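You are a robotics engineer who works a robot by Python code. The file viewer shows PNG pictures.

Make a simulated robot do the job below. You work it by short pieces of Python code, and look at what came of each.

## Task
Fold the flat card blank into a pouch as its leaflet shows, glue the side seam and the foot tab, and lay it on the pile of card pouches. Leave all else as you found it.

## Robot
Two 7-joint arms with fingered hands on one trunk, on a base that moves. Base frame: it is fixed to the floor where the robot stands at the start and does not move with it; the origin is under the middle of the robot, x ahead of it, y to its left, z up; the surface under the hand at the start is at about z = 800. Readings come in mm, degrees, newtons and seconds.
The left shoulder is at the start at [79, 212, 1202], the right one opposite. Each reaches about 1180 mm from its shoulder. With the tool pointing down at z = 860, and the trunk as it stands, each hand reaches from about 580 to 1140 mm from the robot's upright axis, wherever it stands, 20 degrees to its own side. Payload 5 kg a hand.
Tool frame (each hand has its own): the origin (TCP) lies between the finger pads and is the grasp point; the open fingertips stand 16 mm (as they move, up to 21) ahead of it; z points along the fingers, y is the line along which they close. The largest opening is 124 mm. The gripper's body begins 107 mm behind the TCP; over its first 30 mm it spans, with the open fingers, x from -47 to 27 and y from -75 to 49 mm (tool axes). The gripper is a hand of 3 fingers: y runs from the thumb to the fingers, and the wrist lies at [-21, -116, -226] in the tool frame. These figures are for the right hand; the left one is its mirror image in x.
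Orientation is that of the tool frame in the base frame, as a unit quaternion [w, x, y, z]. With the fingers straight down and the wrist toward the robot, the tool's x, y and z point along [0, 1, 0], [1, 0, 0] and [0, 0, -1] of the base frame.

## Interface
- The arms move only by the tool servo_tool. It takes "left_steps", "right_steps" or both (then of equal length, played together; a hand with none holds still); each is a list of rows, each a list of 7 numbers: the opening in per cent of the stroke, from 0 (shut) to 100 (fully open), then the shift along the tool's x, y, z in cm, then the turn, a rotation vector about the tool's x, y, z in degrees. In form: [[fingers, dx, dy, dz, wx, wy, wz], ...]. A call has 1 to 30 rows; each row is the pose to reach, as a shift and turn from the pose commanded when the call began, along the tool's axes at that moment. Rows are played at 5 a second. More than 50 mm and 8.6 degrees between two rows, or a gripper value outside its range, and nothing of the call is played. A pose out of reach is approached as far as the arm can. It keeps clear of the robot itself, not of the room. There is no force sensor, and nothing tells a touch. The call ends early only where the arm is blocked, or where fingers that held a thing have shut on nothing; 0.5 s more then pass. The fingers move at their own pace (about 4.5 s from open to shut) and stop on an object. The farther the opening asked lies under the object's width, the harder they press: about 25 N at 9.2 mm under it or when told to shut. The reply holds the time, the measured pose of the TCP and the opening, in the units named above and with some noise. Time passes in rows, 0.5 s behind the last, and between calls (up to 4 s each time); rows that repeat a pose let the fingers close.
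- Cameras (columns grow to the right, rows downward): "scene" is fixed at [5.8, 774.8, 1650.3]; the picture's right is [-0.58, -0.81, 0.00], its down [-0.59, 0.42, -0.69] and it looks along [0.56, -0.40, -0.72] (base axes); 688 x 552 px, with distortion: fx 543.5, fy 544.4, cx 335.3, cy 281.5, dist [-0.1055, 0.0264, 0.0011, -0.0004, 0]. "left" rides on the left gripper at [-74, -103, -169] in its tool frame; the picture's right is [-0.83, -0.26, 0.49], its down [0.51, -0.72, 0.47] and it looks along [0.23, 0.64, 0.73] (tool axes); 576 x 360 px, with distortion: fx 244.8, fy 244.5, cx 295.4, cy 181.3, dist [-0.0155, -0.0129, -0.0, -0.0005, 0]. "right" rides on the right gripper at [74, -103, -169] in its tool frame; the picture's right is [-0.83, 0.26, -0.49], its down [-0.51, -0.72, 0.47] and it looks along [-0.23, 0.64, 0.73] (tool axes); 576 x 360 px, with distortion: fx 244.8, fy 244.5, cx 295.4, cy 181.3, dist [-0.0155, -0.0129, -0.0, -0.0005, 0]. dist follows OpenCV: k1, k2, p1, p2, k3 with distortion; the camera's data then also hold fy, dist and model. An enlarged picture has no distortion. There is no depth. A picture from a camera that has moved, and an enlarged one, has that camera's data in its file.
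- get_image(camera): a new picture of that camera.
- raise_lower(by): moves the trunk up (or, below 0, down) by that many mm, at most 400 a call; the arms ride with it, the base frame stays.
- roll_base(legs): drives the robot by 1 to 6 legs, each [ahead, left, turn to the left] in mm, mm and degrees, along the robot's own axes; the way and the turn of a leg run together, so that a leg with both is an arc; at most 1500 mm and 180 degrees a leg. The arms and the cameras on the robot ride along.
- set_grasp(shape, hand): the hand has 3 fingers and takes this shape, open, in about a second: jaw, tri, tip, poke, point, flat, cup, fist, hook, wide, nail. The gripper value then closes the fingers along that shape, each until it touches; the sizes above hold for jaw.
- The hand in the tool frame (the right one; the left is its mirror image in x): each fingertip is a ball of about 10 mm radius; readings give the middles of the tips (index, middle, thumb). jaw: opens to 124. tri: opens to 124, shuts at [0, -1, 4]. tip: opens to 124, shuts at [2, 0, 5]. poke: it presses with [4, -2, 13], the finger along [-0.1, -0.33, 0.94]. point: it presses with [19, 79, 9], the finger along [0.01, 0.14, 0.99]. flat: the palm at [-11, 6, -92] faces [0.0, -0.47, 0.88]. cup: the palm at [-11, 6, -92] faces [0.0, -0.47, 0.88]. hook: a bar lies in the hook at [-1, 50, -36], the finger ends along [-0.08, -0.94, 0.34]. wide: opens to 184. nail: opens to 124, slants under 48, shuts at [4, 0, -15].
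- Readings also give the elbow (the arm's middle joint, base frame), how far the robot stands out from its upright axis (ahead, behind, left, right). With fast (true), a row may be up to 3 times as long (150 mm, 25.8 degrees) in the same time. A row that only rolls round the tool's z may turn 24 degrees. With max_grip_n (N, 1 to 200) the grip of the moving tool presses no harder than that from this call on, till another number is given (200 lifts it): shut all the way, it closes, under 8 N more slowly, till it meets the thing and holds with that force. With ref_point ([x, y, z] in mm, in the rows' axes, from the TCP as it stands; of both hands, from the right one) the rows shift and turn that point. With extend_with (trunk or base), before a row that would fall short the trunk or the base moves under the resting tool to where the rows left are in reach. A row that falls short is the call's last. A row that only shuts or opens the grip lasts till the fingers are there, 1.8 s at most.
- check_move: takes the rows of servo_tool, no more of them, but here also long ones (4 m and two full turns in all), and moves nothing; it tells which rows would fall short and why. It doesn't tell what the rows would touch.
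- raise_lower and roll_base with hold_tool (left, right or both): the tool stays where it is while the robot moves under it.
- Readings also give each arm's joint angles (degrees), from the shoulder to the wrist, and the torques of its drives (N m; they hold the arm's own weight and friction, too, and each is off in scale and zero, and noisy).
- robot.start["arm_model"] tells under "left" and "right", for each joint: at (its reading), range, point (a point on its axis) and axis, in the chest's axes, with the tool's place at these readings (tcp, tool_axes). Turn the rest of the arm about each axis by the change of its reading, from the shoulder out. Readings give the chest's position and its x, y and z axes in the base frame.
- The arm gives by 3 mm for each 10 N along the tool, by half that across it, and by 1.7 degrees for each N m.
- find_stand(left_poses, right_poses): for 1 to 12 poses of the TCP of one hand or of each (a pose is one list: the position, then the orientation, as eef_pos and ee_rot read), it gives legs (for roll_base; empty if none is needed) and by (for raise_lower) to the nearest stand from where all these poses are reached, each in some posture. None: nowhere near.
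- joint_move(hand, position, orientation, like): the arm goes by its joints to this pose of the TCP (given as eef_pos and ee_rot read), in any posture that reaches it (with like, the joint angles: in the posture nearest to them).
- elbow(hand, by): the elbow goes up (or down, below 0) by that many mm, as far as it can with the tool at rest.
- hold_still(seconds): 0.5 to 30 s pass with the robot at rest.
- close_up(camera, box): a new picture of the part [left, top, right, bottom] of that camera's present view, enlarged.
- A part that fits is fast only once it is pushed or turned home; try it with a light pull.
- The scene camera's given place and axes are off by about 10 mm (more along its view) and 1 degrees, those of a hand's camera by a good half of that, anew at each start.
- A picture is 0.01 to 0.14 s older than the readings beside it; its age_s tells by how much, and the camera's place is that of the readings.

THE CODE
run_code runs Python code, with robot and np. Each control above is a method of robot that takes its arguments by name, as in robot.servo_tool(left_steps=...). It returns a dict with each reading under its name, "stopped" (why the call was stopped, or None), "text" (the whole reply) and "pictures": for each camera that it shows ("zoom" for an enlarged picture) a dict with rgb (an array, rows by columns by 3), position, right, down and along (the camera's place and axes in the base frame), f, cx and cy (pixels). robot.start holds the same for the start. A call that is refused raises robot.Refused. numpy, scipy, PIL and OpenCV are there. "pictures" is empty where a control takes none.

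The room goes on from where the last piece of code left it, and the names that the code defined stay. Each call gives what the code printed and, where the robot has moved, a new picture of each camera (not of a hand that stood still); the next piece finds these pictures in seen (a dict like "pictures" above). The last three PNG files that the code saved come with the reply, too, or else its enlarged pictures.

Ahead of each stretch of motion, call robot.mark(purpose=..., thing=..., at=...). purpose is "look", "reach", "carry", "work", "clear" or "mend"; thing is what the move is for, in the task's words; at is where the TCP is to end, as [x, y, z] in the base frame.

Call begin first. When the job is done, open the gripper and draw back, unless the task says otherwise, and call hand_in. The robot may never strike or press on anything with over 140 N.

Request:
begin()

```text
The code runs in /workdir/runs/start0.
clock: 0.0
left_eef_pos: [662.8, 414.5, 943.2]
left_ee_rot: [-0.001, 0.707, 0.707, 0.001]
left_finger_gap: 123.7
left_shape: jaw
left_fingertips: [[-8.5, 70.7, 3.7], [16.0, 71.3, 5.1], [-0.4, -72.2, 1.6]]
left_joint angles: [48.9, 39.6, 7.4, 120.4, 40.6, -100.0, 14.0]
left_joint torques: [34.05, 16.81, 4.97, 8.11, 0.52, 1.04, 0.1]
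left_elbow: [230.8, 518.3, 866.9]
right_eef_pos: [796.8, -299.1, 1017.6]
right_ee_rot: [-0.001, 0.707, 0.707, 0.0]
right_finger_gap: 123.6
right_shape: jaw
right_fingertips: [[9.2, 70.8, 4.3], [-16.0, 71.6, 4.7], [0.0, -71.4, 2.3]]
right_joint angles: [90.8, 52.8, -45.7, 105.9, -126.8, 85.5, -140.5]
right_joint torques: [28.95, 10.66, 18.59, 1.49, -0.97, -1.44, 0.01]
right_elbow: [361.6, -576.3, 1071.9]
trunk travel left (down, up): [-397.0, 166.0]
robot x, y, heading: [1.6, 2.5, -0.0]
stands out: [892.0, 272.0, 609.0, 674.0]
chest position: [61.6, -0.6, 1212.0]
chest axes: [[0.8671, 0.0, -0.4982], [0.0, 1.0, 0.0], [0.4982, 0.0, 0.8671]]
at 0 s; pictures: scene, right, left
```

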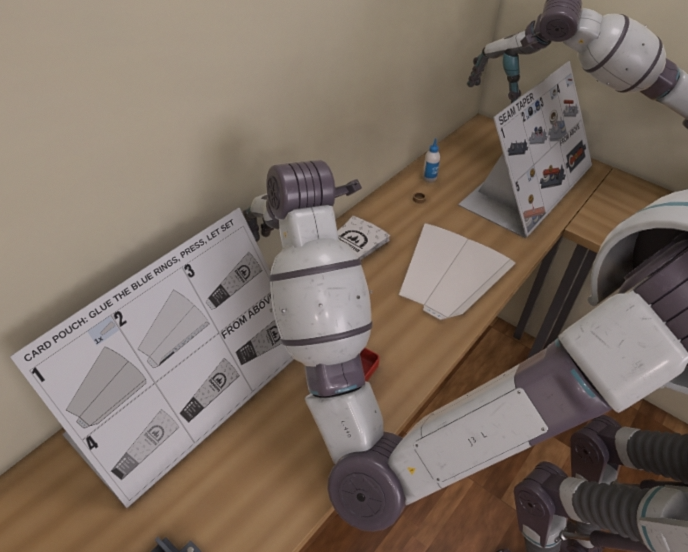

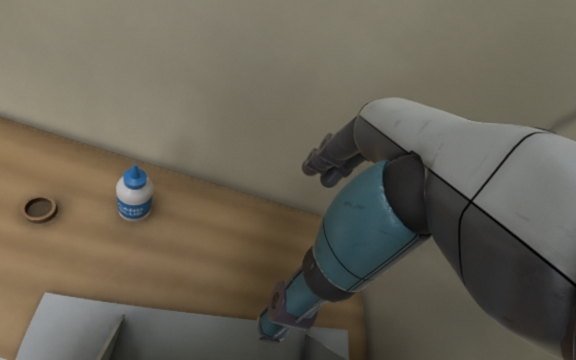

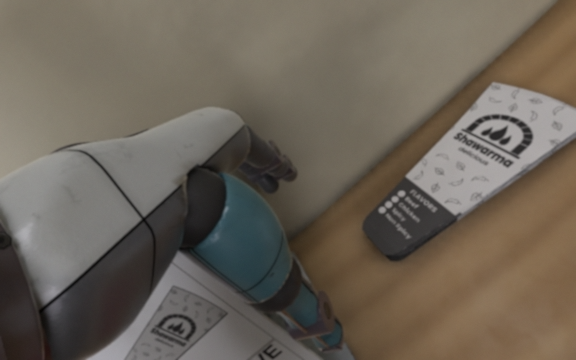

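```python
import json
from PIL import Image
print({k:(v if k not in('pictures',) else list(v)) for k,v in robot.start.items()})
def cu(cam,box,name=None):
    r=robot.close_up(camera=cam,box=box)
    p=r['pictures']['zoom']
    if name: Image.fromarray(p['rgb']).save(name)
    return p
p=cu('scene',[0,200,300,520],'a.png'); print(p['rgb'].shape,{k:v for k,v in p.items() if k!='rgb'})
p=cu('scene',[380,200,530,330],'b.png')
p=cu('scene',[320,120,480,280],'c.png')
```

```text
{'stopped': None, 'text': 'clock: 0.0\nleft_eef_pos: [662.8, 414.5, 943.2]\nleft_ee_rot: [-0.001, 0.707, 0.707, 0.001]\nleft_finger_gap: 123.7\nleft_shape: jaw\nleft_fingertips: [[-8.5, 70.7, 3.7], [16.0, 71.3, 5.1], [-0.4, -72.2, 1.6]]\nleft_joint angles: [48.9, 39.6, 7.4, 120.4, 40.6, -100.0, 14.0]\nleft_joint torques: [34.05, 16.81, 4.97, 8.11, 0.52, 1.04, 0.1]\nleft_elbow: [230.8, 518.3, 866.9]\nright_eef_pos: [796.8, -299.1, 1017.6]\nright_ee_rot: [-0.001, 0.707, 0.707, 0.0]\nright_finger_gap: 123.6\nright_shape: jaw\nright_fingertips: [[9.2, 70.8, 4.3], [-16.0, 71.6, 4.7], [0.0, -71.4, 2.3]]\nright_joint angles: [90.8, 52.8, -45.7, 105.9, -126.8, 85.5, -140.5]\nright_joint torques: [28.95, 10.66, 18.59, 1.49, -0.97, -1.44, 0.01]\nright_elbow: [361.6, -576.3, 1071.9]\ntrunk travel left (down, up): [-397.0, 166.0]\nrobot x, y, heading: [1.6, 2.5, -0.0]\nstands out: [892.0, 272.0, 609.0, 674.0]\nchest position: [61.6, -0.6, 1212.0]\nchest axes: [[0.8671, 0.0, -0.4982], [0.0, 1.0, 0.0], [0.4982, 0.0, 0.8671]]', 'clock': 0.0, 'left_eef_pos': [662.8, 414.5, 943.2], 'left_ee_rot': [-0.001, 0.707, 0.707, 0.001], 'left_finger_gap': 123.7, 'left_shape': 'jaw', 'left_fingertips': [[-8.5, 70.7, 3.7], [16.0, 71.3, 5.1], [-0.4, -72.2, 1.6]], 'left_joint angles': [48.9, 39.6, 7.4, 120.4, 40.6, -100.0, 14.0],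 'left_joint torques': [34.05, 16.81, 4.97, 8.11, 0.52, 1.04, 0.1], 'left_elbow': [230.8, 518.3, 866.9], 'right_eef_pos': [796.8, -299.1, 1017.6], 'right_ee_rot': [-0.001, 0.707, 0.707, 0.0], 'right_finger_gap': 123.6, 'right_shape': 'jaw', 'right_fingertips': [[9.2, 70.8, 4.3], [-16.0, 71.6, 4.7], [0.0, -71.4, 2.3]], 'right_joint angles': [90.8, 52.8, -45.7, 105.9, -126.8, 85.5, -140.5], 'right_joint torques': [28.95, 10.66, 18.59, 1.49, -0.97, -1.44, 0.01], 'right_elbow': [361.6, -576.3, 1071.9], 'trunk travel left (down, up)': [-397.0, 166.0], 'robot x, y, heading': [1.6, 2.5, -0.0], 'stands out': [892.0, 272.0, 609.0, 674.0], 'chest position': [61.6, -0.6, 1212.0], 'chest axes': [[0.8671, 0.0, -0.4982], [0.0, 1.0, 0.0], [0.4982, 0.0, 0.8671]], 'pictures': ['scene', 'right', 'left'], 'arm_model': {'left': {'at': [48.86, 39.6, 7.38, 120.41, 40.63, -100.03, 13.97], 'range': [[-66.0, 170.0], [-23.0, 147.0], [-147.0, 147.0], [2.0, 144.0], [-164.0, 164.0], [-115.0, 115.0], [-172.0, 172.0]], 'point': [[20.0, 127.9, 0.0], [20.0, 211.7, 0.0], [103.3, 303.2, -72.8], [318.8, 520.2, -213.8], [378.0, 508.2, -81.1], [442.8, 437.0, 203.4], [493.4, 436.9, 181.7]], 'axis': [[0.0, -1.0, 0.0], [0.6579, 0.0, 0.7531], [-0.5803, -0.6374, 0.507], [0.5606, -0.7642, -0.3191], [-0.2157, 0.2373, -0.9472], [-0.0952, -0.9705, -0.2214], [-0.9194, 0.0004, 0.3934]], 'slides': [False, False, False, False, False, False, False], 'tcp': [655.4, 415.5, 65.3], 'tool_axes': [[0.0002, 1.0, -0.0005], [0.8675, 0.0, 0.4975], [0.4975, -0.0005, -0.8675]]}, 'right': {'at': [90.75, 52.78, -45.69, 105.91, -126.83, 85.52, -140.47], 'range': [[-66.0, 170.0], [-23.0, 147.0], [-147.0, 147.0], [2.0, 144.0], [-164.0, 164.0], [-115.0, 115.0], [-172.0, 172.0]], 'point': [[20.0, -128.0, 0.0], [20.0, -211.7, 0.0], [106.8, -326.0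, 1.1], [329.5, -577.1, 29.2], [408.6, -510.7, 132.0], [520.8, -320.2, 335.2], [571.4, -320.2, 313.6]], 'axis': [[0.0, -1.0, 0.0], [0.0132, 0.0, -0.9999], [0.6048, -0.7963, 0.008], [-0.5656, -0.4225, 0.7082], [0.3734, 0.6346, 0.6767], [-0.2495, 0.7713, -0.5855], [0.9199, 0.0, -0.3921]], 'slides': [False, False, False, False, False, False, False], 'tcp': [733.6, -298.8, 197.5], 'tool_axes': [[0.0, 1.0, 0.0], [0.8668, 0.0, 0.4987], [0.4987, 0.0, -0.8668]]}}}
(548, 688, 3) {'position': array([   5.8,  774.8, 1650.3]), 'right': array([-0.5831, -0.8124,  0.    ]), 'down': array([-0.5856,  0.4203, -0.6931]), 'along': array([ 0.5631, -0.4042, -0.7208]), 'f': 884.3, 'cx': 619.1, 'cy': 138.4, 'age_s': 0.029}
at 0 s; pictures: a.png, b.png, c.png
```

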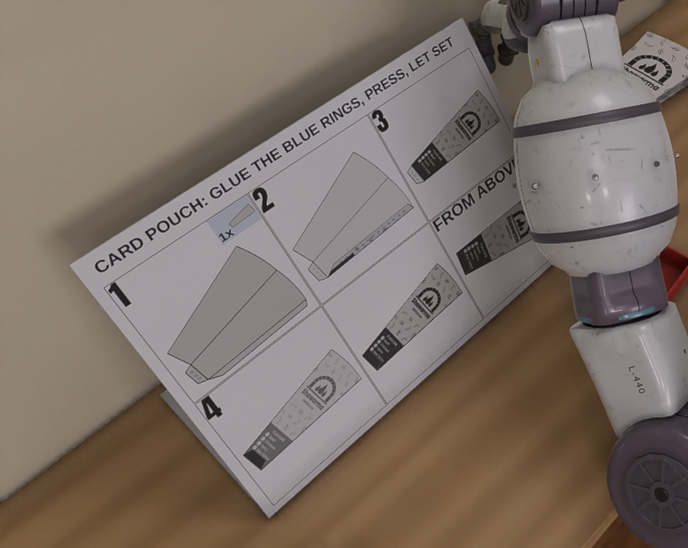

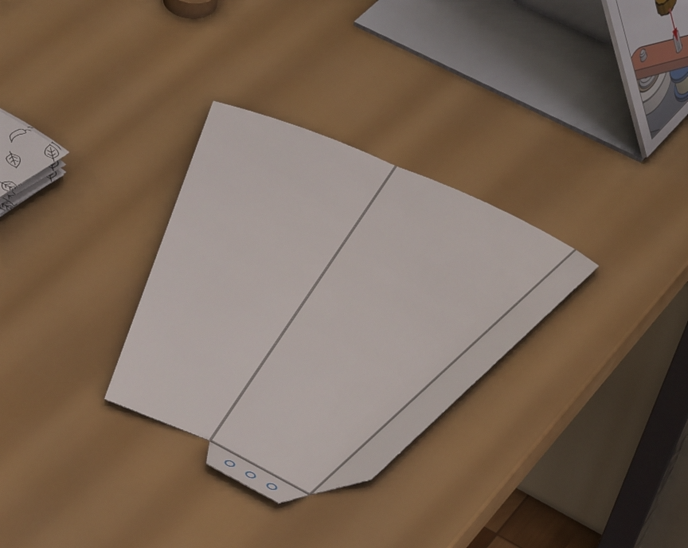

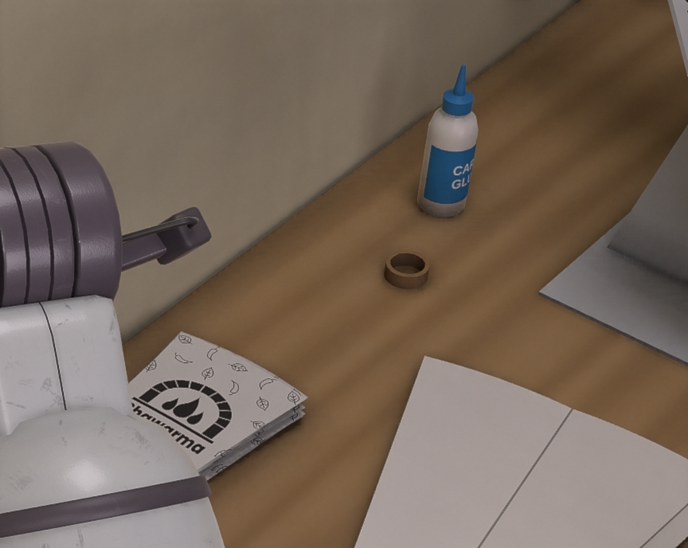

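```python
p=cu('scene',[50,335,160,440],'a.png')
p=cu('scene',[120,275,225,380],'b.png')
p=cu('scene',[185,235,285,325],'c.png')
```

```text
at 0 s; pictures: a.png, b.png, c.png
```

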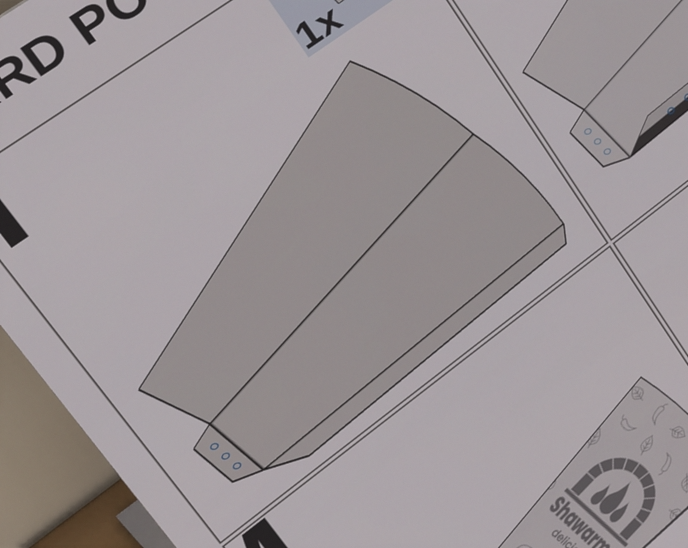

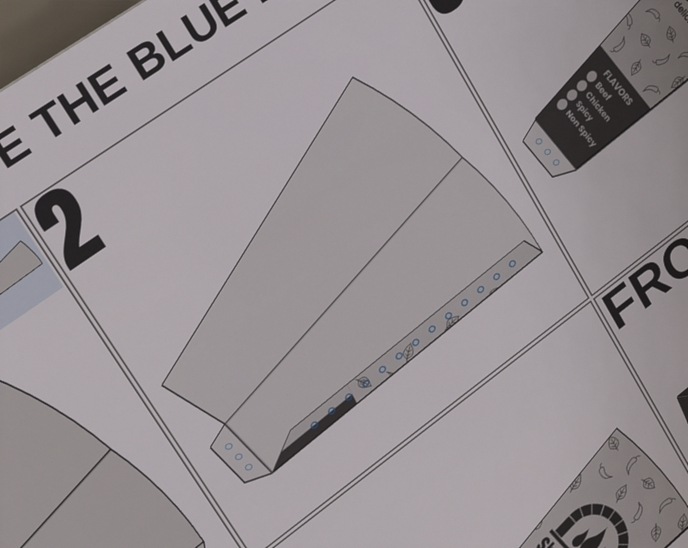

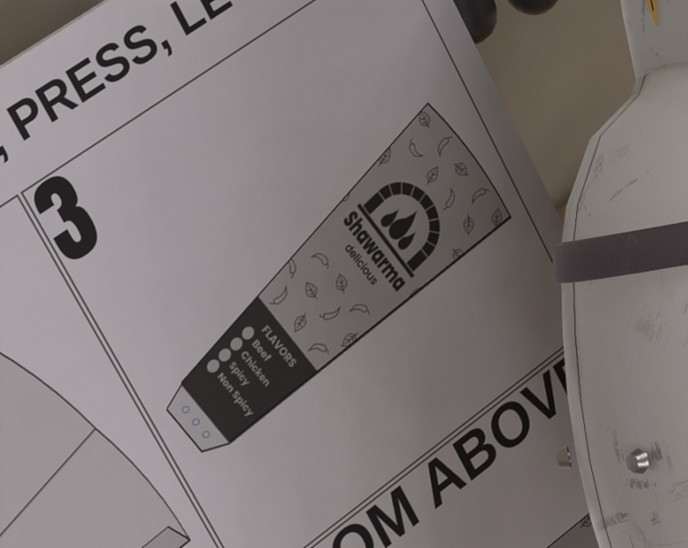

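```python
p=cu('scene',[95,395,195,490],'a.png')
p=cu('scene',[165,345,255,430],'b.png')
p=cu('scene',[215,285,305,375],'c.png')
```

```text
at 0 s; pictures: a.png, b.png, c.png
```

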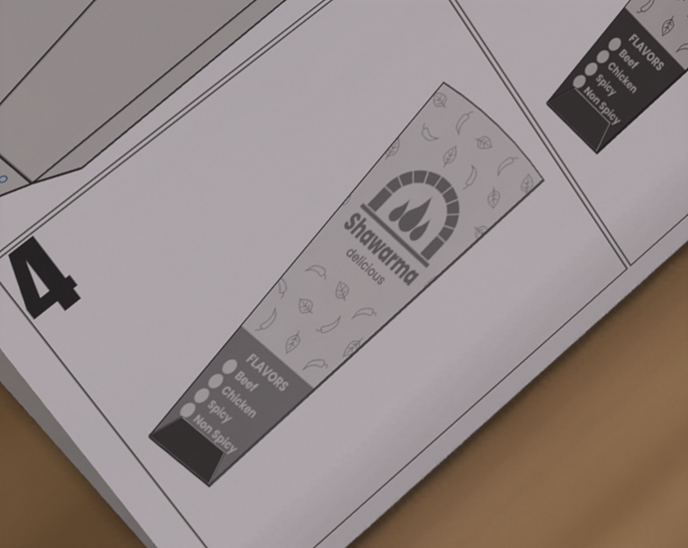

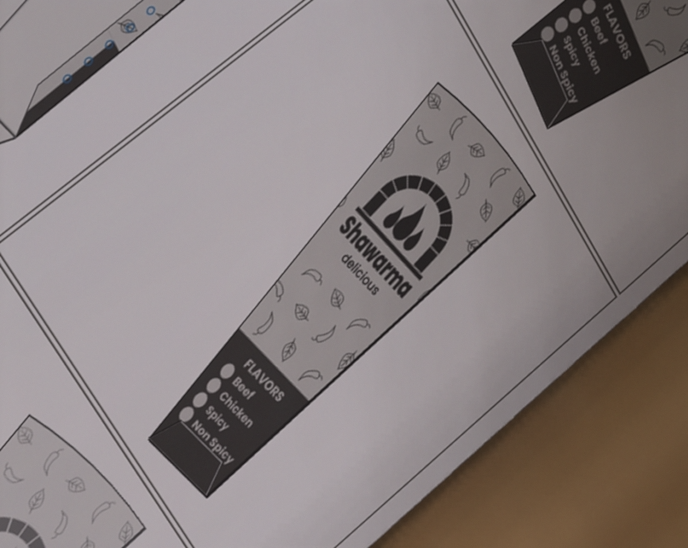

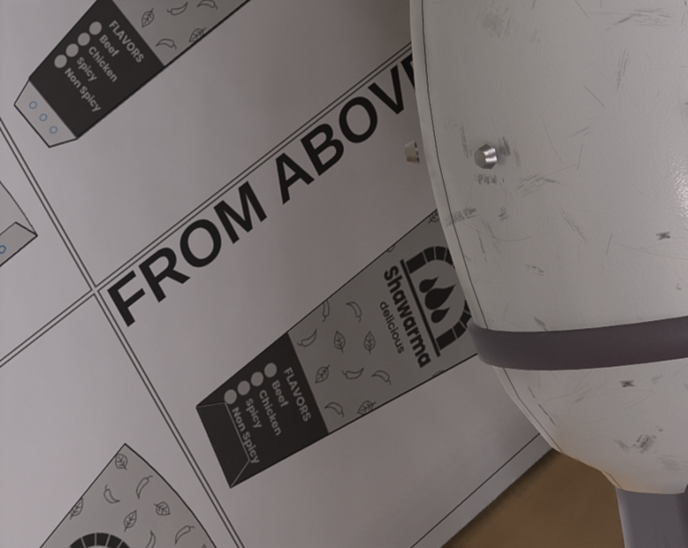

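```python
p=cu('scene',[400,130,470,210],'a.png')
p=cu('right',[0,140,190,260],'b.png')
p=cu('scene',[330,320,440,410],'c.png')
```

```text
at 0 s; pictures: a.png, b.png, c.png
```

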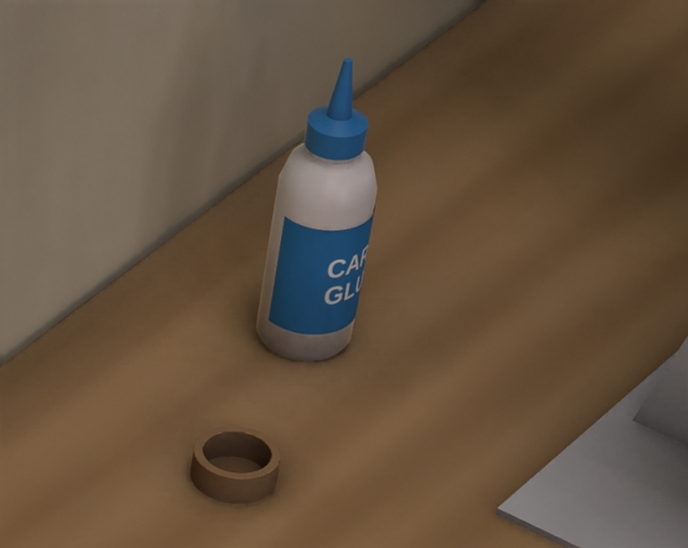

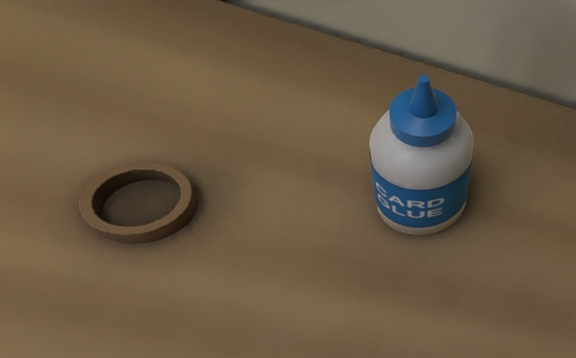

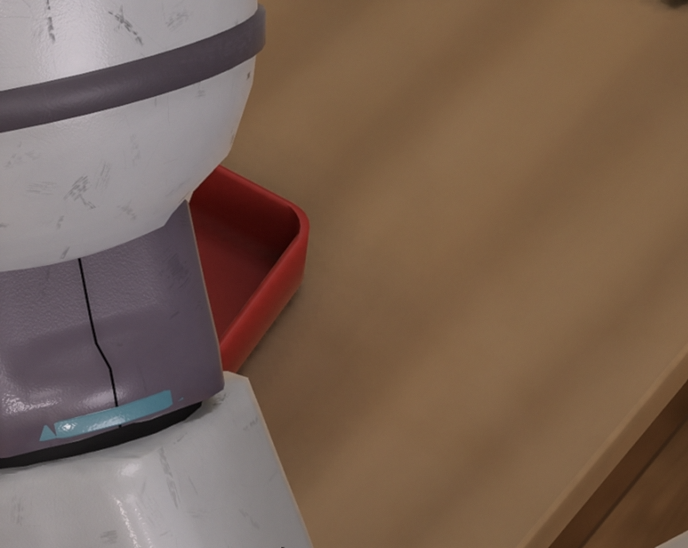

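```python
p=cu('left',[340,60,576,280],'a.png')
p=cu('scene',[450,50,620,250],'b.png')
p=cu('scene',[100,470,260,552],'c.png')
```

```text
at 0 s; pictures: a.png, b.png, c.png
```

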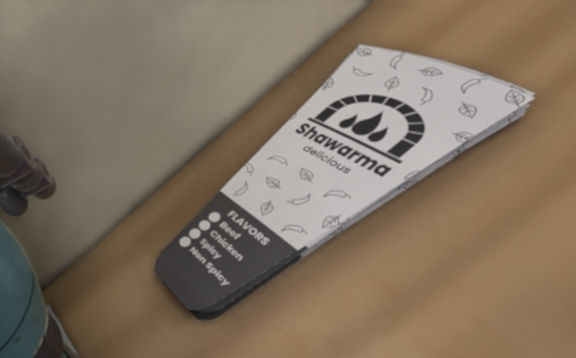

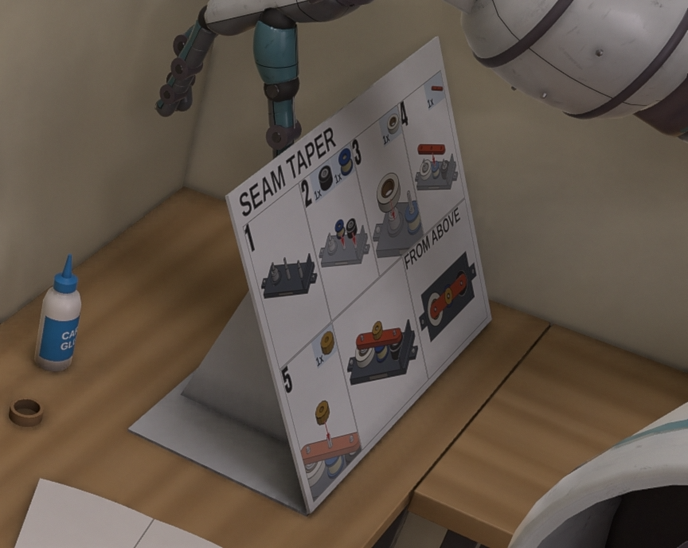

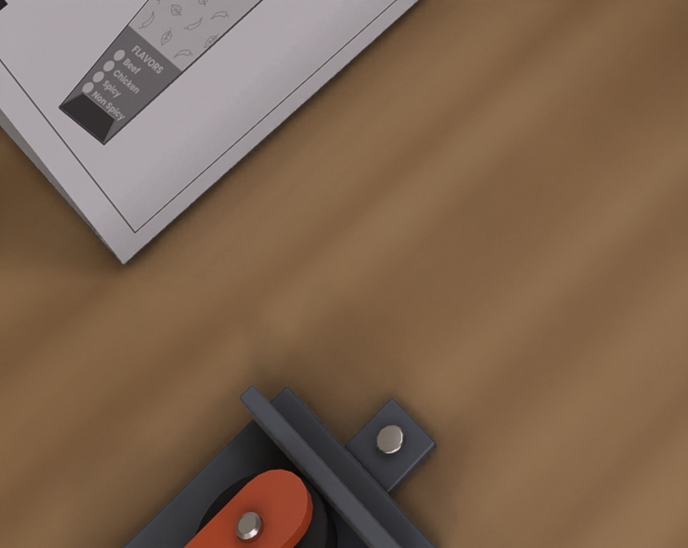

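```python
import cv2
from scipy.spatial.transform import Rotation as Rot
def ray(p,u,v):
    if 'dist' in p and p.get('dist') is not None:
        K=np.array([[p['f'],0,p['cx']],[0,p.get('fy',p['f']),p['cy']],[0,0,1]])
        x,y=cv2.undistortPoints(np.array([[[u,v]]],float),K,np.array(p['dist'],float))[0,0]
    else:
        x=(u-p['cx'])/p['f']; y=(v-p['cy'])/p['f']
    d=x*np.array(p['right'])+y*np.array(p['down'])+np.array(p['along'])
    return np.array(p['position'],float),d/np.linalg.norm(d)
def onz(p,u,v,z=800):
    o,d=ray(p,u,v); return o+d*(z-o[2])/d[2]
def proj(p,X):
    X=np.atleast_2d(X)-np.array(p['position']); R=np.array([p['right'],p['down'],p['along']])
    c=X@R.T
    if p.get('dist') is not None:
        K=np.array([[p['f'],0,p['cx']],[0,p.get('fy',p['f']),p['cy']],[0,0,1]])
        return cv2.projectPoints(c,np.zeros(3),np.zeros(3),K,np.array(p['dist'],float))[0][:,0]
    return c[:,:2]/c[:,2:]*p['f']+[p['cx'],p['cy']]
def tri(*rs):
    A=np.zeros((3,3));b=np.zeros(3)
    for o,d in rs:
        M=np.eye(3)-np.outer(d,d);A+=M;b+=M@o
    X=np.linalg.solve(A,b)
    return X,[np.linalg.norm(np.cross(X-o,d)) for o,d in rs]
np.set_printoptions(precision=1,suppress=True,linewidth=160)
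P0=robot.start['pictures']
print({k:v for k,v in P0['scene'].items() if k!='rgb'})
zb=cu('scene',[380,200,530,330])
zg=cu('scene',[400,130,470,210]); zr=cu('right',[0,140,190,260])
zp=cu('left',[340,60,576,280]); zs=cu('scene',[320,120,480,280]); zt=cu('scene',[450,50,620,250]); zl=cu('scene',[0,200,300,520])
print('tip',tri(ray(zg,348,59),ray(zr,423,77)))
print('ring top c',tri(ray(zg,236,453),ray(zr,137,198)))
print('stand corner',tri(ray(zg,498,511),ray(P0['right'],45,293)))
print('pile c1',tri(ray(zs,181,332),ray(zp,360,45)))
print('pile c2',tri(ray(zs,307,398),ray(zp,535,93)))
for n,uv in dict(A=(213,101),B=(395,167),C=(575,250),D=(598,266),E=(372,480),F=(311,494),G=(279,503),H=(206,463),I=(210,440),J=(105,399),r1=(230,463),r2=(250,475),r3=(272,486),e1=(688,265),e2=(440,548)).items(): print(n,onz(zb,*uv))
for n,uv in dict(s1=(129,430),s2=(308,514),s3=(492,321),wallc=(187,188),w2=(0,320),t=(413,490),t2=(550,325)).items(): print(n,onz(zt,*uv))
print('leaflet',onz(zl,271,516),onz(zl,550,268),onz(zl,0,502))
```

```text
{'position': array([   5.8,  774.8, 1650.3]), 'right': array([-0.6, -0.8,  0. ]), 'down': array([-0.6,  0.4, -0.7]), 'along': array([ 0.6, -0.4, -0.7]), 'f': 543.5, 'cx': 335.3, 'cy': 281.5, 'fy': 544.4, 'dist': array([-0.1,  0. ,  0. , -0. ,  0. ]), 'model': 'radial', 'age_s': 0.029}
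tip (array([ 830.6, -131. ,  922.7]), [np.float64(2.6531601188072607), np.float64(2.6531601188071887)])
ring top c (array([776.1, -45.2, 811.1]), [np.float64(4.215204128064452), np.float64(4.2152041280644745)])
stand corner (array([ 701.6, -112.9,  800.8]), [np.float64(4.772879010004419), np.float64(4.772879010004368)])
pile c1 (array([674.7, 243.3, 958.8]), [np.float64(7.769483279206773), np.float64(7.76948327920677)])
pile c2 (array([651.9, 162.3, 880.5]), [np.float64(4.451966400764211), np.float64(4.451966400764266)])
A [702.8   6.8 800. ]
B [599.8 -37.8 800. ]
C [494.3 -68.4 800. ]
D [478.6 -69.  800. ]
E [441.  138.8 800. ]
F [452.  169.6 800. ]
G [457.  186.4 800. ]
H [497.1 198.  800. ]
I [507.3 186.  800. ]
J [559.4 210.7 800. ]
r1 [490.2 188.3 800. ]
r2 [478.6 185.5 800. ]
r3 [467.  181.6 800. ]
e1 [ 450.7 -109.1  800. ]
e2 [391.2 143.  800. ]
s1 [ 706.3 -112.5  800. ]
s2 [ 523.  -157.4  800. ]
s3 [ 615.4 -557.8  800. ]
wallc [1001.4 -500.9  800. ]
w2 [ 921.3 -134.8  800. ]
t [ 488.6 -262.6  800. ]
t2 [ 575.  -601.3  800. ]
leaflet [459.6 854.3 800. ] [546.4 486.2 800. ] [ 623.4 1060.   800. ]
at 0 s; pictures: 021_zoom.png, 022_zoom.png, 023_zoom.png
```

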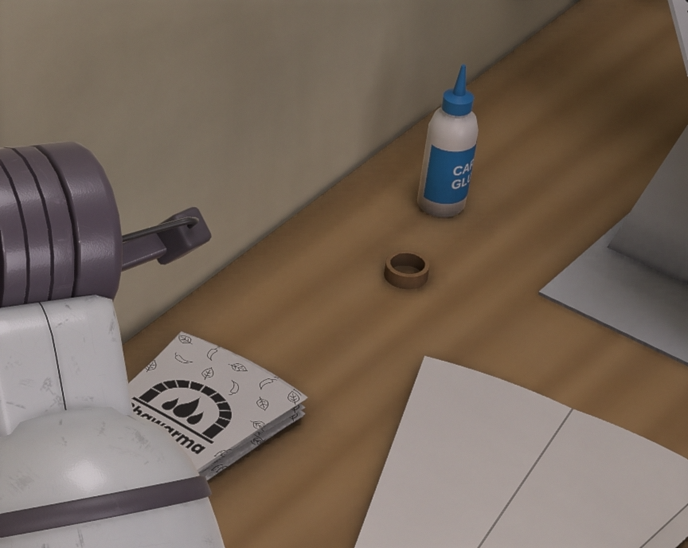

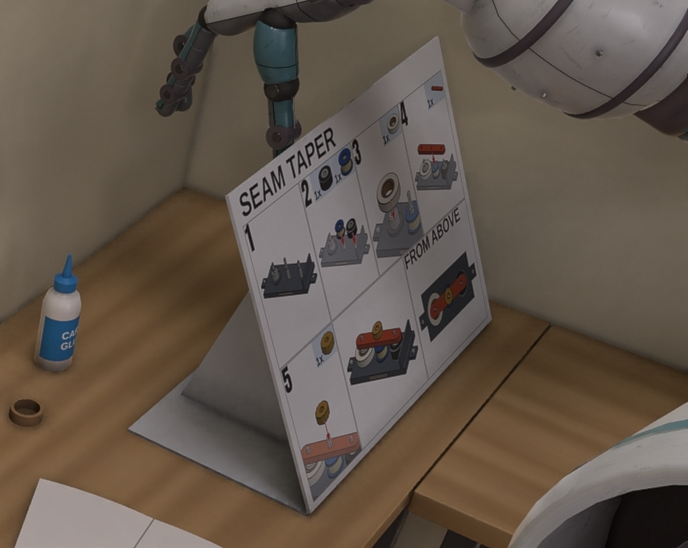

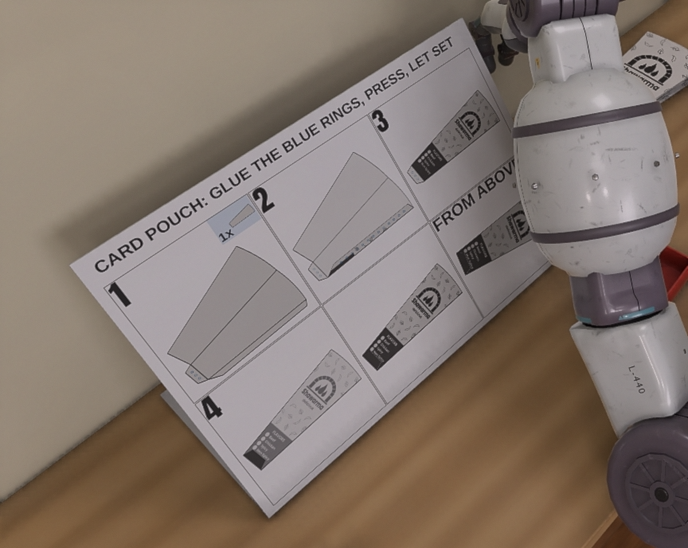

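```python
from PIL import ImageDraw
def topview(p,x0,x1,y0,y1,s=1.0,z=800,grid=50,name=None):
    # picture: up = +x, left = +y
    W=int((y1-y0)*s);H=int((x1-x0)*s)
    yy,xx=np.meshgrid(y1-np.arange(W)/s,x1-np.arange(H)/s)
    X=np.stack([xx.ravel(),yy.ravel(),np.full(xx.size,z)],1)
    uv=proj(p,X).reshape(H,W,2).astype(np.float32)
    front=((X-p['position'])@np.array(p['along'])>10).reshape(H,W)
    im=cv2.remap(np.ascontiguousarray(p['rgb']),uv[...,0],uv[...,1],cv2.INTER_CUBIC); im[~front]=0
    I=Image.fromarray(im);d=ImageDraw.Draw(I)
    if grid:
        for x in range(int(np.ceil(x0/grid)*grid),int(x1),grid):
            d.text((0,(x1-x)*s),str(x),fill='yellow')
            for y in range(int(np.ceil(y0/grid)*grid),int(y1),grid):
                u,v=(y1-y)*s,(x1-x)*s; d.line([u-3,v,u+3,v],fill='cyan');d.line([u,v-3,u,v+3],fill='cyan')
        for y in range(int(np.ceil(y0/grid)*grid),int(y1),grid): d.text(((y1-y)*s,0),str(y),fill='yellow')
    if name:I.save(name)
    return I
topview(P0['scene'],300,1050,-400,650,1.0,name='a.png')
cu('scene',[395,275,475,330],'b.png'); cu('scene',[455,240,525,320],'c.png')
for uv in [(360,45),(535,93),(155,268),(205,315)]: print(onz(zp,*uv,812))
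print(onz(zs,181,332,812),onz(zs,307,398,812))
```

```text
[788.  130.8 812. ]
[681.2 101.8 812. ]
[694.5 372.7 812. ]
[643.6 355.9 812. ]
[814.8 141.8 812. ] [706.7 114.  812. ]
at 0 s; pictures: a.png, b.png, c.png
```

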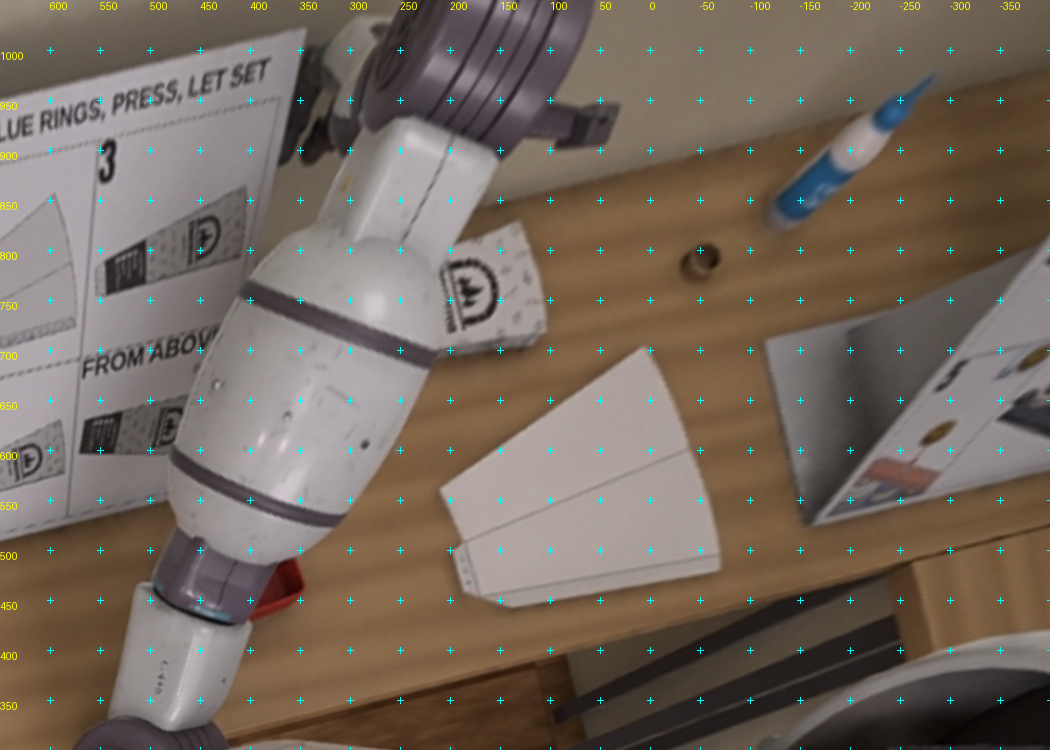

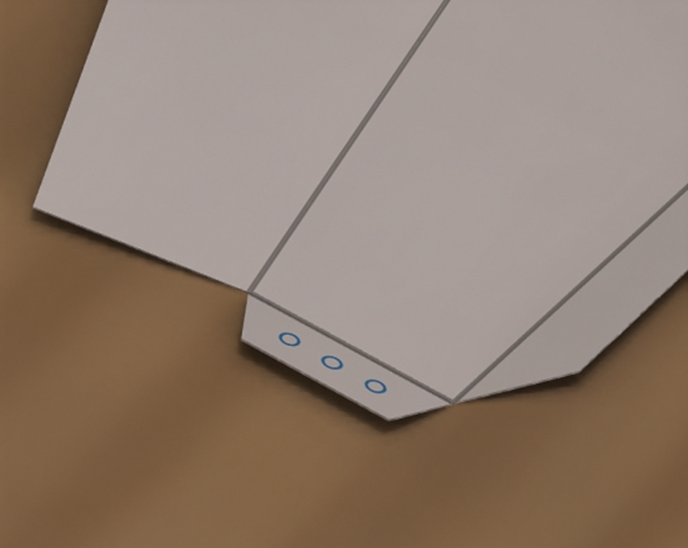

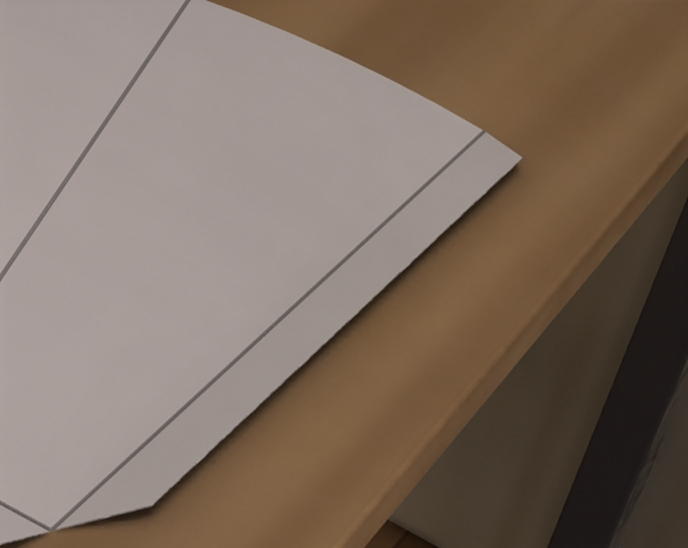

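```python
def onplane(p,u,v,P,n):
    o,d=ray(p,u,v); n=np.array(n,float); return o+d*((np.array(P)-o)@n)/(d@n)
s1=onz(zt,129,430);s2=onz(zt,308,514);s3=onz(zt,492,321)
n=(s3-s2)/np.linalg.norm(s3-s2)
print('taper top L',onplane(zt,226,194,s2,n),'R',onplane(zt,437,37,s3,n))
l1=onz(zl,271,516);l2=onz(zl,550,268);n2=(l2-l1)/np.linalg.norm(l2-l1)
tl=onplane(zl,72,264,l1,n2);print('pouch leaflet top L',tl,'R',onz(zl,462,18,tl[2]))
zh=cu('scene',[455,25,545,110],'a.png')
zhr=cu('right',[285,95,395,205],'b.png')
zhr2=cu('right',[235,255,345,355],'c.png')
def Rq(q): return Rot.from_quat([q[1],q[2],q[3],q[0]]).as_matrix()
def qR(R):
    q=Rot.from_matrix(R).as_quat(); return [float(q[3]),float(q[0]),float(q[1]),float(q[2])]
def tips(r,h): return np.array(r[h+'_eef_pos'])+np.array(r[h+'_fingertips'])@Rq(r[h+'_ee_rot']).T
T=tips(robot.start,'right'); print(T); print(proj(zh,T)); print(proj(zhr,T)); print(proj(zhr2,T)); print(zh['f'],zhr['f'],zhr2['f'])
```

```text
taper top L [ 667.  -124.1 1063.7] R [ 760.5 -524.3 1060.2]
pouch leaflet top L [ 581.6  883.1 1089.2] R [ 674.4  490.8 1089.2]
[[ 867.6 -289.9 1013.2]
 [ 868.4 -315.1 1012.8]
 [ 725.4 -299.1 1015.4]]
[[185.6 384.2]
 [225.2 368.6]
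 [460.4 505.4]]
[[188.2 251.2]
 [250.4 289.6]
 [ 75.6 747.1]]
[[ 356.3 -291.3]
 [ 423.6 -249.8]
 [ 234.6  245. ]]
3212.7 792.6 857.2
at 0 s; pictures: a.png, b.png, c.png
```

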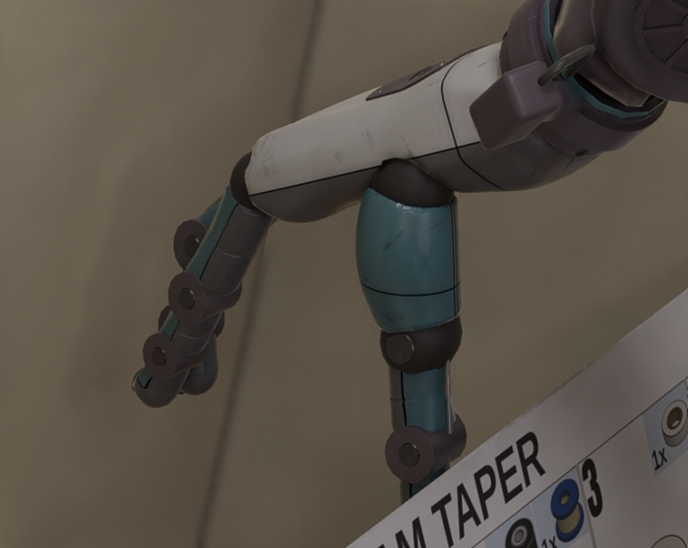

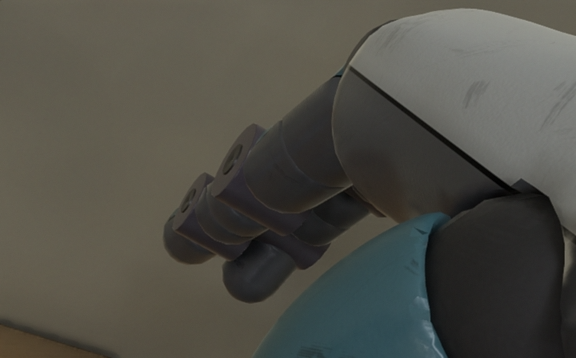

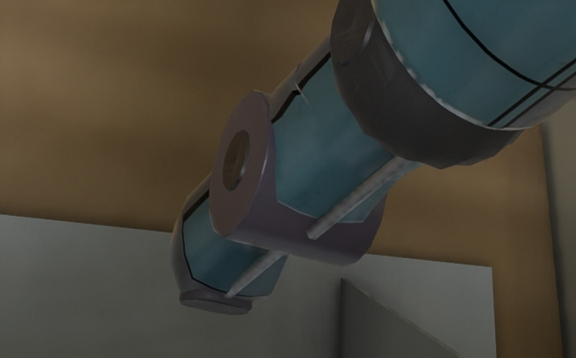

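```python
from scipy.optimize import least_squares
from scipy.spatial.transform import Slerp
AM=robot.start['arm_model']
def rv(a,deg): a=np.array(a,float); return Rot.from_rotvec(a/np.linalg.norm(a)*np.radians(deg)).as_matrix()
def chest(r): return np.array(r['chest position'],float),np.array(r['chest axes'],float).T
def fk(h,q,ch):
    m=AM[h];R=np.eye(3);t=np.zeros(3);pts=[];axs=[]
    for i in range(7):
        p=np.array(m['point'][i]);a=np.array(m['axis'][i])
        pts.append(R@p+t);axs.append(R@a)
        Ri=rv(a,q[i]-m['at'][i]); t=R@(p-Ri@p)+t; R=R@Ri
    P=R@np.array(m['tcp'])+t; Rt=R@np.array(m['tool_axes']).T
    c,Rc=ch
    return c+Rc@P,Rc@Rt,c+np.array(pts)@Rc.T,np.array(axs)@Rc.T
def ik(h,P,R,q0,ch,it=60):
    q=np.array(q0,float);rg=np.array(AM[h]['range'])
    for k in range(it):
        p,Rt,pts,ax=fk(h,q,ch)
        e=np.r_[(P-p)/300,Rot.from_matrix(R@Rt.T).as_rotvec()]
        if np.linalg.norm(e)<1e-3:break
        J=np.vstack([np.cross(ax,p-pts).T/300,ax.T])
        w=np.clip(np.minimum(q-rg[:,0],rg[:,1]-q)/20,0.03,1)*np.array([.6,.6,.6,1,1,1,1])
        e=e*min(1,0.2/np.linalg.norm(e))
        dq=w*(J.T@np.linalg.solve((J*w)@J.T+1e-3*np.eye(6),e))
        q=np.clip(q+np.degrees(dq),rg[:,0],rg[:,1])
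    p,Rt,_,_=fk(h,q,ch)
    return q,np.linalg.norm(P-p),np.degrees(Rot.from_matrix(R@Rt.T).magnitude())
TH=13.2; RT=rv([0,0,1],TH); O=np.array([420.,21,800])
def W(n,l=None,z=None):
    v=np.array(n if l is None else [n,l,z],float); return O+v@RT.T
def Tt(X): return (np.array(X,float)-O)@RT
RD=np.array([[0,1,0],[1,0,0],[0,0,-1.]]).T
def ori(head,pitch=0,roll=0):
    # tool down with y along heading (table frame); pitch>0: fingers swing forward; roll about heading
    return RT@rv([0,0,1],head)@rv([1,0,0],roll)@rv([0,1,0],-pitch)@RD
def handpts(h,gap=124):
    s=1 if h=='right' else -1; g=gap/2+10
    segs=[([9,g,4],[6,35+g*.35,-42],11),([6,35+g*.35,-42],[0,35,-85],13),([-16,g,5],[-19,42+g*.5,-40],11),([-19,42+g*.5,-40],[-22,35,-85],13),
          ([0,-g,2],[3,-35-g*.45,-55],12),([3,-35-g*.45,-55],[3,-45,-110],20),([-11,22,-98],[-15,-50,-150],30),([-21,-65,-160],[-21,-116,-226],47),([74,-103,-169],[60,-115,-190],22)]
    out=[]
    for a,b,r in segs:
        for t in np.linspace(0,1,5): out.append(np.r_[(np.array(a)*(1-t)+np.array(b)*t)*[s,1,1],r])
    return np.array(out)
def spheres(h,q,ch,gap=124):
    p,R,pts,ax=fk(h,q,ch); H=handpts(h,gap); S=[np.c_[p+H[:,:3]@R.T,H[:,3]]]
    for a,b,r in [(pts[1],pts[3],[70,60,55,55,55,55,55,60]),(pts[3],pts[5],[60,55,55,65,75,65,50,55])]:
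        S.append(np.c_[np.linspace(a,b,8),r])
    return np.vstack(S)
def sdbox(X,lo,hi):
    d=np.maximum(np.array(lo)-X,X-np.array(hi)); return np.linalg.norm(np.maximum(d,0),axis=1)+np.minimum(d.max(1),0)
def sdstand(X,n0,nt,zt_,n1,l0,l1):
    d=sdbox(X,[n0,l0,0],[n1,l1,zt_]); v=np.array([-zt_,0,nt-n0]);v=v/np.linalg.norm(v)
    return np.maximum(d,(X-[n0,0,0])@v)
OBS={'table':lambda X:sdbox(X,[0,-640,-35],[452,1500,0]),'side':lambda X:sdbox(X,[-900,-640,-35],[0,-290,0]),'wall':lambda X:452-X[:,0],'wallR':lambda X:X[:,1]+640,
 'taper':lambda X:sdstand(X,58,205,265,250,-610,-192),'leaf':lambda X:sdstand(X,225,355,290,420,398,810),'tray':lambda X:sdbox(X,[60,300,0],[190,480,40]),'ring':lambda X:sdbox(X,[313,-166,0],[353,-126,15])}
def clear(S):
    X=Tt(S[:,:3]); return {k:int((f(X)-S[:,3]).min()) for k,f in OBS.items()}
def mutual(S1,S2): return int((np.linalg.norm(S1[:,None,:3]-S2[None,:,:3],axis=2)-S1[:,3,None]-S2[None,:,3]).min())
def occl(S,X,cam=np.array([5.8,774.8,1650.3])):
    d=cam-X;d=d/np.linalg.norm(d);V=S[:,:3]-X;t=np.maximum(V@d,0); return int((np.linalg.norm(V-t[:,None]*d,axis=1)-S[:,3]).min())
st=robot.start; ch0=chest(st)
for h in('left','right'):
    q=st[h+'_joint angles'];p,R,pts,ax=fk(h,q,ch0);print(h,p,Tt(p),Tt(pts[3]),Tt(pts[5]),clear(spheres(h,q,ch0)))
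ch1=(ch0[0]+[-250,0,0],ch0[1])
def side(h,zhead,down,up=True):
    z=np.array([np.cos(np.radians(zhead))*np.cos(np.radians(down)),np.sin(np.radians(zhead))*np.cos(np.radians(down)),-np.sin(np.radians(down))])
    u=np.array([0,0,1.])-z*z[2];u/=np.linalg.norm(u); x=u*(1 if h=='right' else -1)*(1 if up else -1)
    return RT@np.array([x,np.cross(z,x),z]).T
qn={'left':[48.9,39.6,7.4,120.4,40.6,-100,14],'right':[48.9,39.6,7.4,120.4,40.6,-100,14]}
def test(h,P,R,ch=ch1,q0=None,gap=80,X=None):
    q,e1,e2=ik(h,P,R,qn[h] if q0 is None else q0,ch,150);S=spheres(h,q,ch,gap)
    print(h,q,'err %.0f %.0f'%(e1,e2),{k:v for k,v in clear(S).items() if v<60},'occl',[occl(S,W(5,l,0)) for l in(-100,20,140)]);return q,S
print(fk('right',qn['right'],ch0)[:2])
_,Sa=test('left',W(110,20,15),ori(-90));_,Sa=test('left',W(45,20,15),ori(-90))
_,Sb=test('right',W(-70,0,-40),ori(0,35));print(mutual(Sa,Sb))
test('left',W(365,-242,48),side('left',-75,15));test('right',W(365,-242,48),side('right',-42,15))
for l in(-90,140):
    test('left',W(10,l,85),side('left',10,15,False));test('right',W(10,l,85),side('right',-10,15,False))
_=test('left',W(-15,90,0),ori(-10,85));_=test('left',W(305,200,30),ori(-10,35))
```

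```text
left [662.8 415.1 942.6] [326.4 328.3 142.6] [-69.4 528.4  67.9] [218.4 375.6 368.1] {'table': 37, 'side': 613, 'wall': 32, 'wallR': 832, 'taper': 452, 'leaf': 18, 'tray': 61, 'ring': 437}
right [ 796.2 -299.6 1018.3] [ 293.1 -398.   218.3] [-193.3 -569.7  273.5] [ 175.2 -392.4  443.6] {'table': 202, 'side': 213, 'wall': 74, 'wallR': 10, 'taper': -39, 'leaf': 685, 'tray': 658, 'ring': 296}
(array([ 662.8, -416.3,  942.8]), array([[ 0.,  1.,  0.],
       [ 1., -0.,  0.],
       [ 0.,  0., -1.]]))
left [ 69.   18.4 -25.2  89.   61.  -91.1 -43.2] err 0 0 {'table': 0} occl [45, -13, -40]
left [ 63.5  20.  -25.4 100.1  60.2 -92.2 -37.3] err 0 0 {'table': 0} occl [2, -32, -48]
right [ 20.1  10.2 -27.9 127.7 -19.5 -45.7  23.2] err 0 0 {'table': 15} occl [28, 25, 124]
45
left [ 76.4 -10.3  -9.9  44.9  33.9 -17.1  46.4] err 0 0 {'table': 18, 'wall': 20, 'taper': 25, 'ring': 18} occl [-27, -25, 60]
right [ 92.2 -17.7   3.2  14.9 -90.4 -77.6 172. ] err 23 10 {'table': 27, 'taper': -26, 'ring': 31} occl [17, 79, 157]
left [ 57.   19.3 -57.8 121.2 -25.8 -66.4 -25.7] err 0 0 {'taper': 58} occl [12, 90, 155]
right [ 46.4  41.8 -36.6 126.4  24.6 -31.5 -60.3] err 0 0 {'side': -5} occl [7, 86, 182]
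left [ 34.1  40.4 -31.8 136.9 -13.1 -50.5 -32. ] err 0 0 {} occl [19, 3, 5]
right [ 54.7  19.9 -57.1 123.7  -5.2 -48.2 -44.1] err 0 0 {'side': -41} occl [42, 0, -1]
left [ 10.7 -20.2   4.2 108.  -27.2  36.   11.4] err 0 0 {'table': 10} occl [74, -1, 48]
left [ 52.3  18.6  -8.5  95.5   3.4 -44.7  18.2] err 0 0 {'table': -12, 'tray': 39} occl [135, 71, -1]
at 0 s; pictures: none, as the robot has not moved
```

```python
def pose(P,R): return [float(x) for x in P]+qR(R)
r=robot.find_stand(left_poses=[pose(W(110,20,15),ori(-90)),pose(W(55,20,15),ori(-90)),pose(W(365,-242,48),side('left',-75,15)),pose(W(10,-90,85),side('left',10,15,False)),pose(W(10,140,85),side('left',10,15,False)),pose(W(305,200,40),ori(-10,35)),pose(W(-15,90,0),ori(-10,85))],right_poses=[pose(W(-70,0,-50),ori(0,42))])
print(r['text'])
r=robot.check_move(right_steps=[[100,0,0.5,-10,0,0,0]]);print(r)
r=robot.get_image(camera='left');print(r.keys(),r['text'])
```

```text
legs: []
by: 100.0
{'stopped': None, 'text': 'every row is in reach\nright fingertips at the last pose, as now bent (base frame): [[872.0, -290.0, 1114.0], [873.0, -315.0, 1113.0], [729.0, -299.0, 1116.0]]', 'every row is in reach': '', 'right fingertips at the last pose, as now bent (base frame)': [[872.0, -290.0, 1114.0], [873.0, -315.0, 1113.0], [729.0, -299.0, 1116.0]], 'pictures': {}}
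dict_keys(['stopped', 'text', 'taken', 'pictures']) taken
at 0 s; pictures: scene
```

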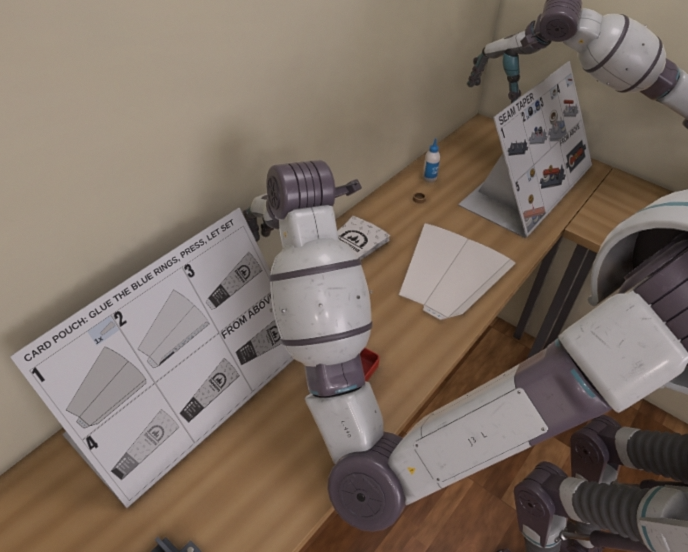

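```python
last=robot.start
CMD={h:[np.array(last[h+'_eef_pos']),Rq(last[h+'_ee_rot']),100.] for h in('left','right')}
def sync(*hs):
    for h in hs: CMD[h][0]=np.array(last[h+'_eef_pos']);CMD[h][1]=Rq(last[h+'_ee_rot'])
def interp(h,wps,mm=40,deg=8,start=None):
    P,R,g=start or CMD[h];out=[]
    for w in wps:
        P1=P if w[0] is None else np.array(w[0],float);R1=R if len(w)<2 or w[1] is None else w[1];g1=g if len(w)<3 or w[2] is None else w[2]
        m=w[3] if len(w)>3 else mm
        r=Rot.from_matrix(R.T@R1).as_rotvec()
        n=max(1,int(np.ceil(np.linalg.norm(P1-P)/m-1e-6)),int(np.ceil(np.degrees(np.linalg.norm(r))/deg-1e-6)))
        for i in range(1,n+1):
            t=i/n;out.append((P+(P1-P)*t,R@Rot.from_rotvec(r*t).as_matrix(),g+(g1-g)*t))
        P,R,g=P1,R1,g1
    return out
def rows(h,path):
    P0_,R0,_=CMD[h]
    return [[float(g)]+[float(x) for x in R0.T@(P-P0_)/10]+[float(x) for x in np.degrees(Rot.from_matrix(R0.T@R).as_rotvec())] for P,R,g in path]
def show(r=None,hs=('left','right')):
    r=r or last
    print('t',r['clock'],'stopped',r['stopped'])
    for h in hs:
        P=np.array(r[h+'_eef_pos']);R=Rq(r[h+'_ee_rot'])
        print(' ',h,'tcp',Tt(P),'dev',(P-CMD[h][0])@RT,np.degrees(Rot.from_matrix(R@CMD[h][1].T).as_rotvec())@RT,'gap',r[h+'_finger_gap'],'tips',Tt(tips(r,h)).round(1).tolist())
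        print('     q',np.array(r[h+'_joint angles']),'tq',r[h+'_joint torques'],'elb',Tt(r[h+'_elbow']))
LOG=[]
def play(left=None,right=None,quiet=False,**kw):
    global last
    ps={h:list(p) for h,p in(('left',left),('right',right)) if p}
    n=max(len(p) for p in ps.values())
    for p in ps.values(): p+= [p[-1]]*(n-len(p))
    k=int(np.ceil(n/30));sz=int(np.ceil(n/k))
    for i in range(0,n,sz):
        r=robot.servo_tool(**{h+'_steps':rows(h,p[i:i+sz]) for h,p in ps.items()},**kw);last=r;LOG.append(r)
        for h,p in ps.items(): CMD[h]=list(p[i:i+sz][-1])
        extra=[l for l in r['text'].split('\n') if l.split(':')[0] not in robot.start]
        if extra: print('TEXT',extra)
        if r['stopped']: show(r,ps); raise RuntimeError('stopped '+str(r['stopped']))
    if not quiet: show(r,ps)
    return r
def do(name,**kw):
    global last
    r=getattr(robot,name)(**kw);last=r;LOG.append(r)
    extra=[l for l in r['text'].split('\n') if l.split(':')[0] not in robot.start]
    if extra or r['stopped']: print('TEXT',extra,r['stopped'])
    return r
def sim(h,path,q0=None,ch=None,other=True):
    ch=ch or chest(last);q=last[h+'_joint angles'] if q0 is None else q0;o='left' if h=='right' else 'right'
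    So=spheres(o,last[o+'_joint angles'],ch,last[o+'_finger_gap']);m={};em=0
    for i,(P,R,g) in enumerate(path):
        q,e1,e2=ik(h,P,R,q,ch);S=spheres(h,q,ch,g*1.24);c=clear(S);em=max(em,e1)
        if other:c['other']=mutual(S,So)
        for k,v in c.items():
            if k not in m or v<m[k][0]:m[k]=(v,i)
    print('sim',h,len(path),'rows err %.0f'%em,'q',q,{k:v for k,v in m.items() if v[0]<70});return q
def chk(left=None,right=None):
    a={}
    for h,p in(('left',left),('right',right)):
        if p:
            idx=np.unique(np.linspace(0,len(p)-1,min(30,len(p))).round().astype(int));a[h+'_steps']=rows(h,[p[i] for i in idx])
    print(robot.check_move(**a)['text'])
zL0=cu('left',[225,105,325,205]);zL0t=cu('left',[275,270,375,360])
tgt=CMD['right'][0]+[5,0,95]
robot.mark(purpose='reach',thing='card blank',at=tgt.tolist())
play(right=interp('right',[(tgt,)],mm=33))
robot.mark(purpose='reach',thing='card blank',at=(tgt-[250,0,0]).tolist())
r=do('roll_base',legs=[[-250,0,0]]);sync('left','right');show();print(r['robot x, y, heading'],r['chest position'],r['chest axes'])
```

```text
TEXT ["right joints allow a turn about the tool's z of: [320.0, -20.0]"]
t 1.1 stopped None
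  right tcp [ 296.3 -399.6  312.3] dev [-2.3 -0.8 -0.3] [0. 0. 0.] gap 123.6 tips [[367.3, -406.8, 307.9], [362.3, -431.5, 307.5], [226.8, -383.3, 310.1]]
     q [  99.4   50.8  -44.4  103.  -122.5   92.7 -142.7] tq [30.2, 7.1, 18.26, 1.87, -1.12, -1.55, -0.23] elb [-165.2 -565.9  314. ]
t 3.4 stopped None
  left tcp [ 79.8 386.8 143.2] dev [0. 0. 0.] [0. 0. 0.] gap 123.7 tips [[146.8, 362.6, 139.5], [152.9, 386.3, 138.1], [9.4, 402.7, 141.6]]
     q [  48.9   39.6    7.4  120.4   40.6 -100.    14. ] tq [33.13, 16.83, 4.67, 8.63, 0.45, 1.15, 0.0] elb [-315.2  587.    68.5]
  right tcp [  50.8 -341.1  313.1] dev [0. 0. 0.] [0. 0. 0.] gap 123.6 tips [[121.9, -348.3, 308.9], [116.9, -373.0, 308.5], [-18.7, -324.8, 310.7]]
     q [  99.4   50.7  -44.5  103.  -122.5   92.8 -142.6] tq [30.05, 7.87, 18.44, 0.62, -1.19, -1.54, -0.08] elb [-411.  -507.2  313.5]
[-253.0, -0.3, -0.2] [-191.3, -0.5, 1212.6] [[0.8676, 0.0008, -0.4973], [-0.0009, 1.0, 0.0], [0.4973, 0.0005, 0.8676]]
at 3 s; pictures: scene, right, left, 033_zoom.png, 034_zoom.png
```

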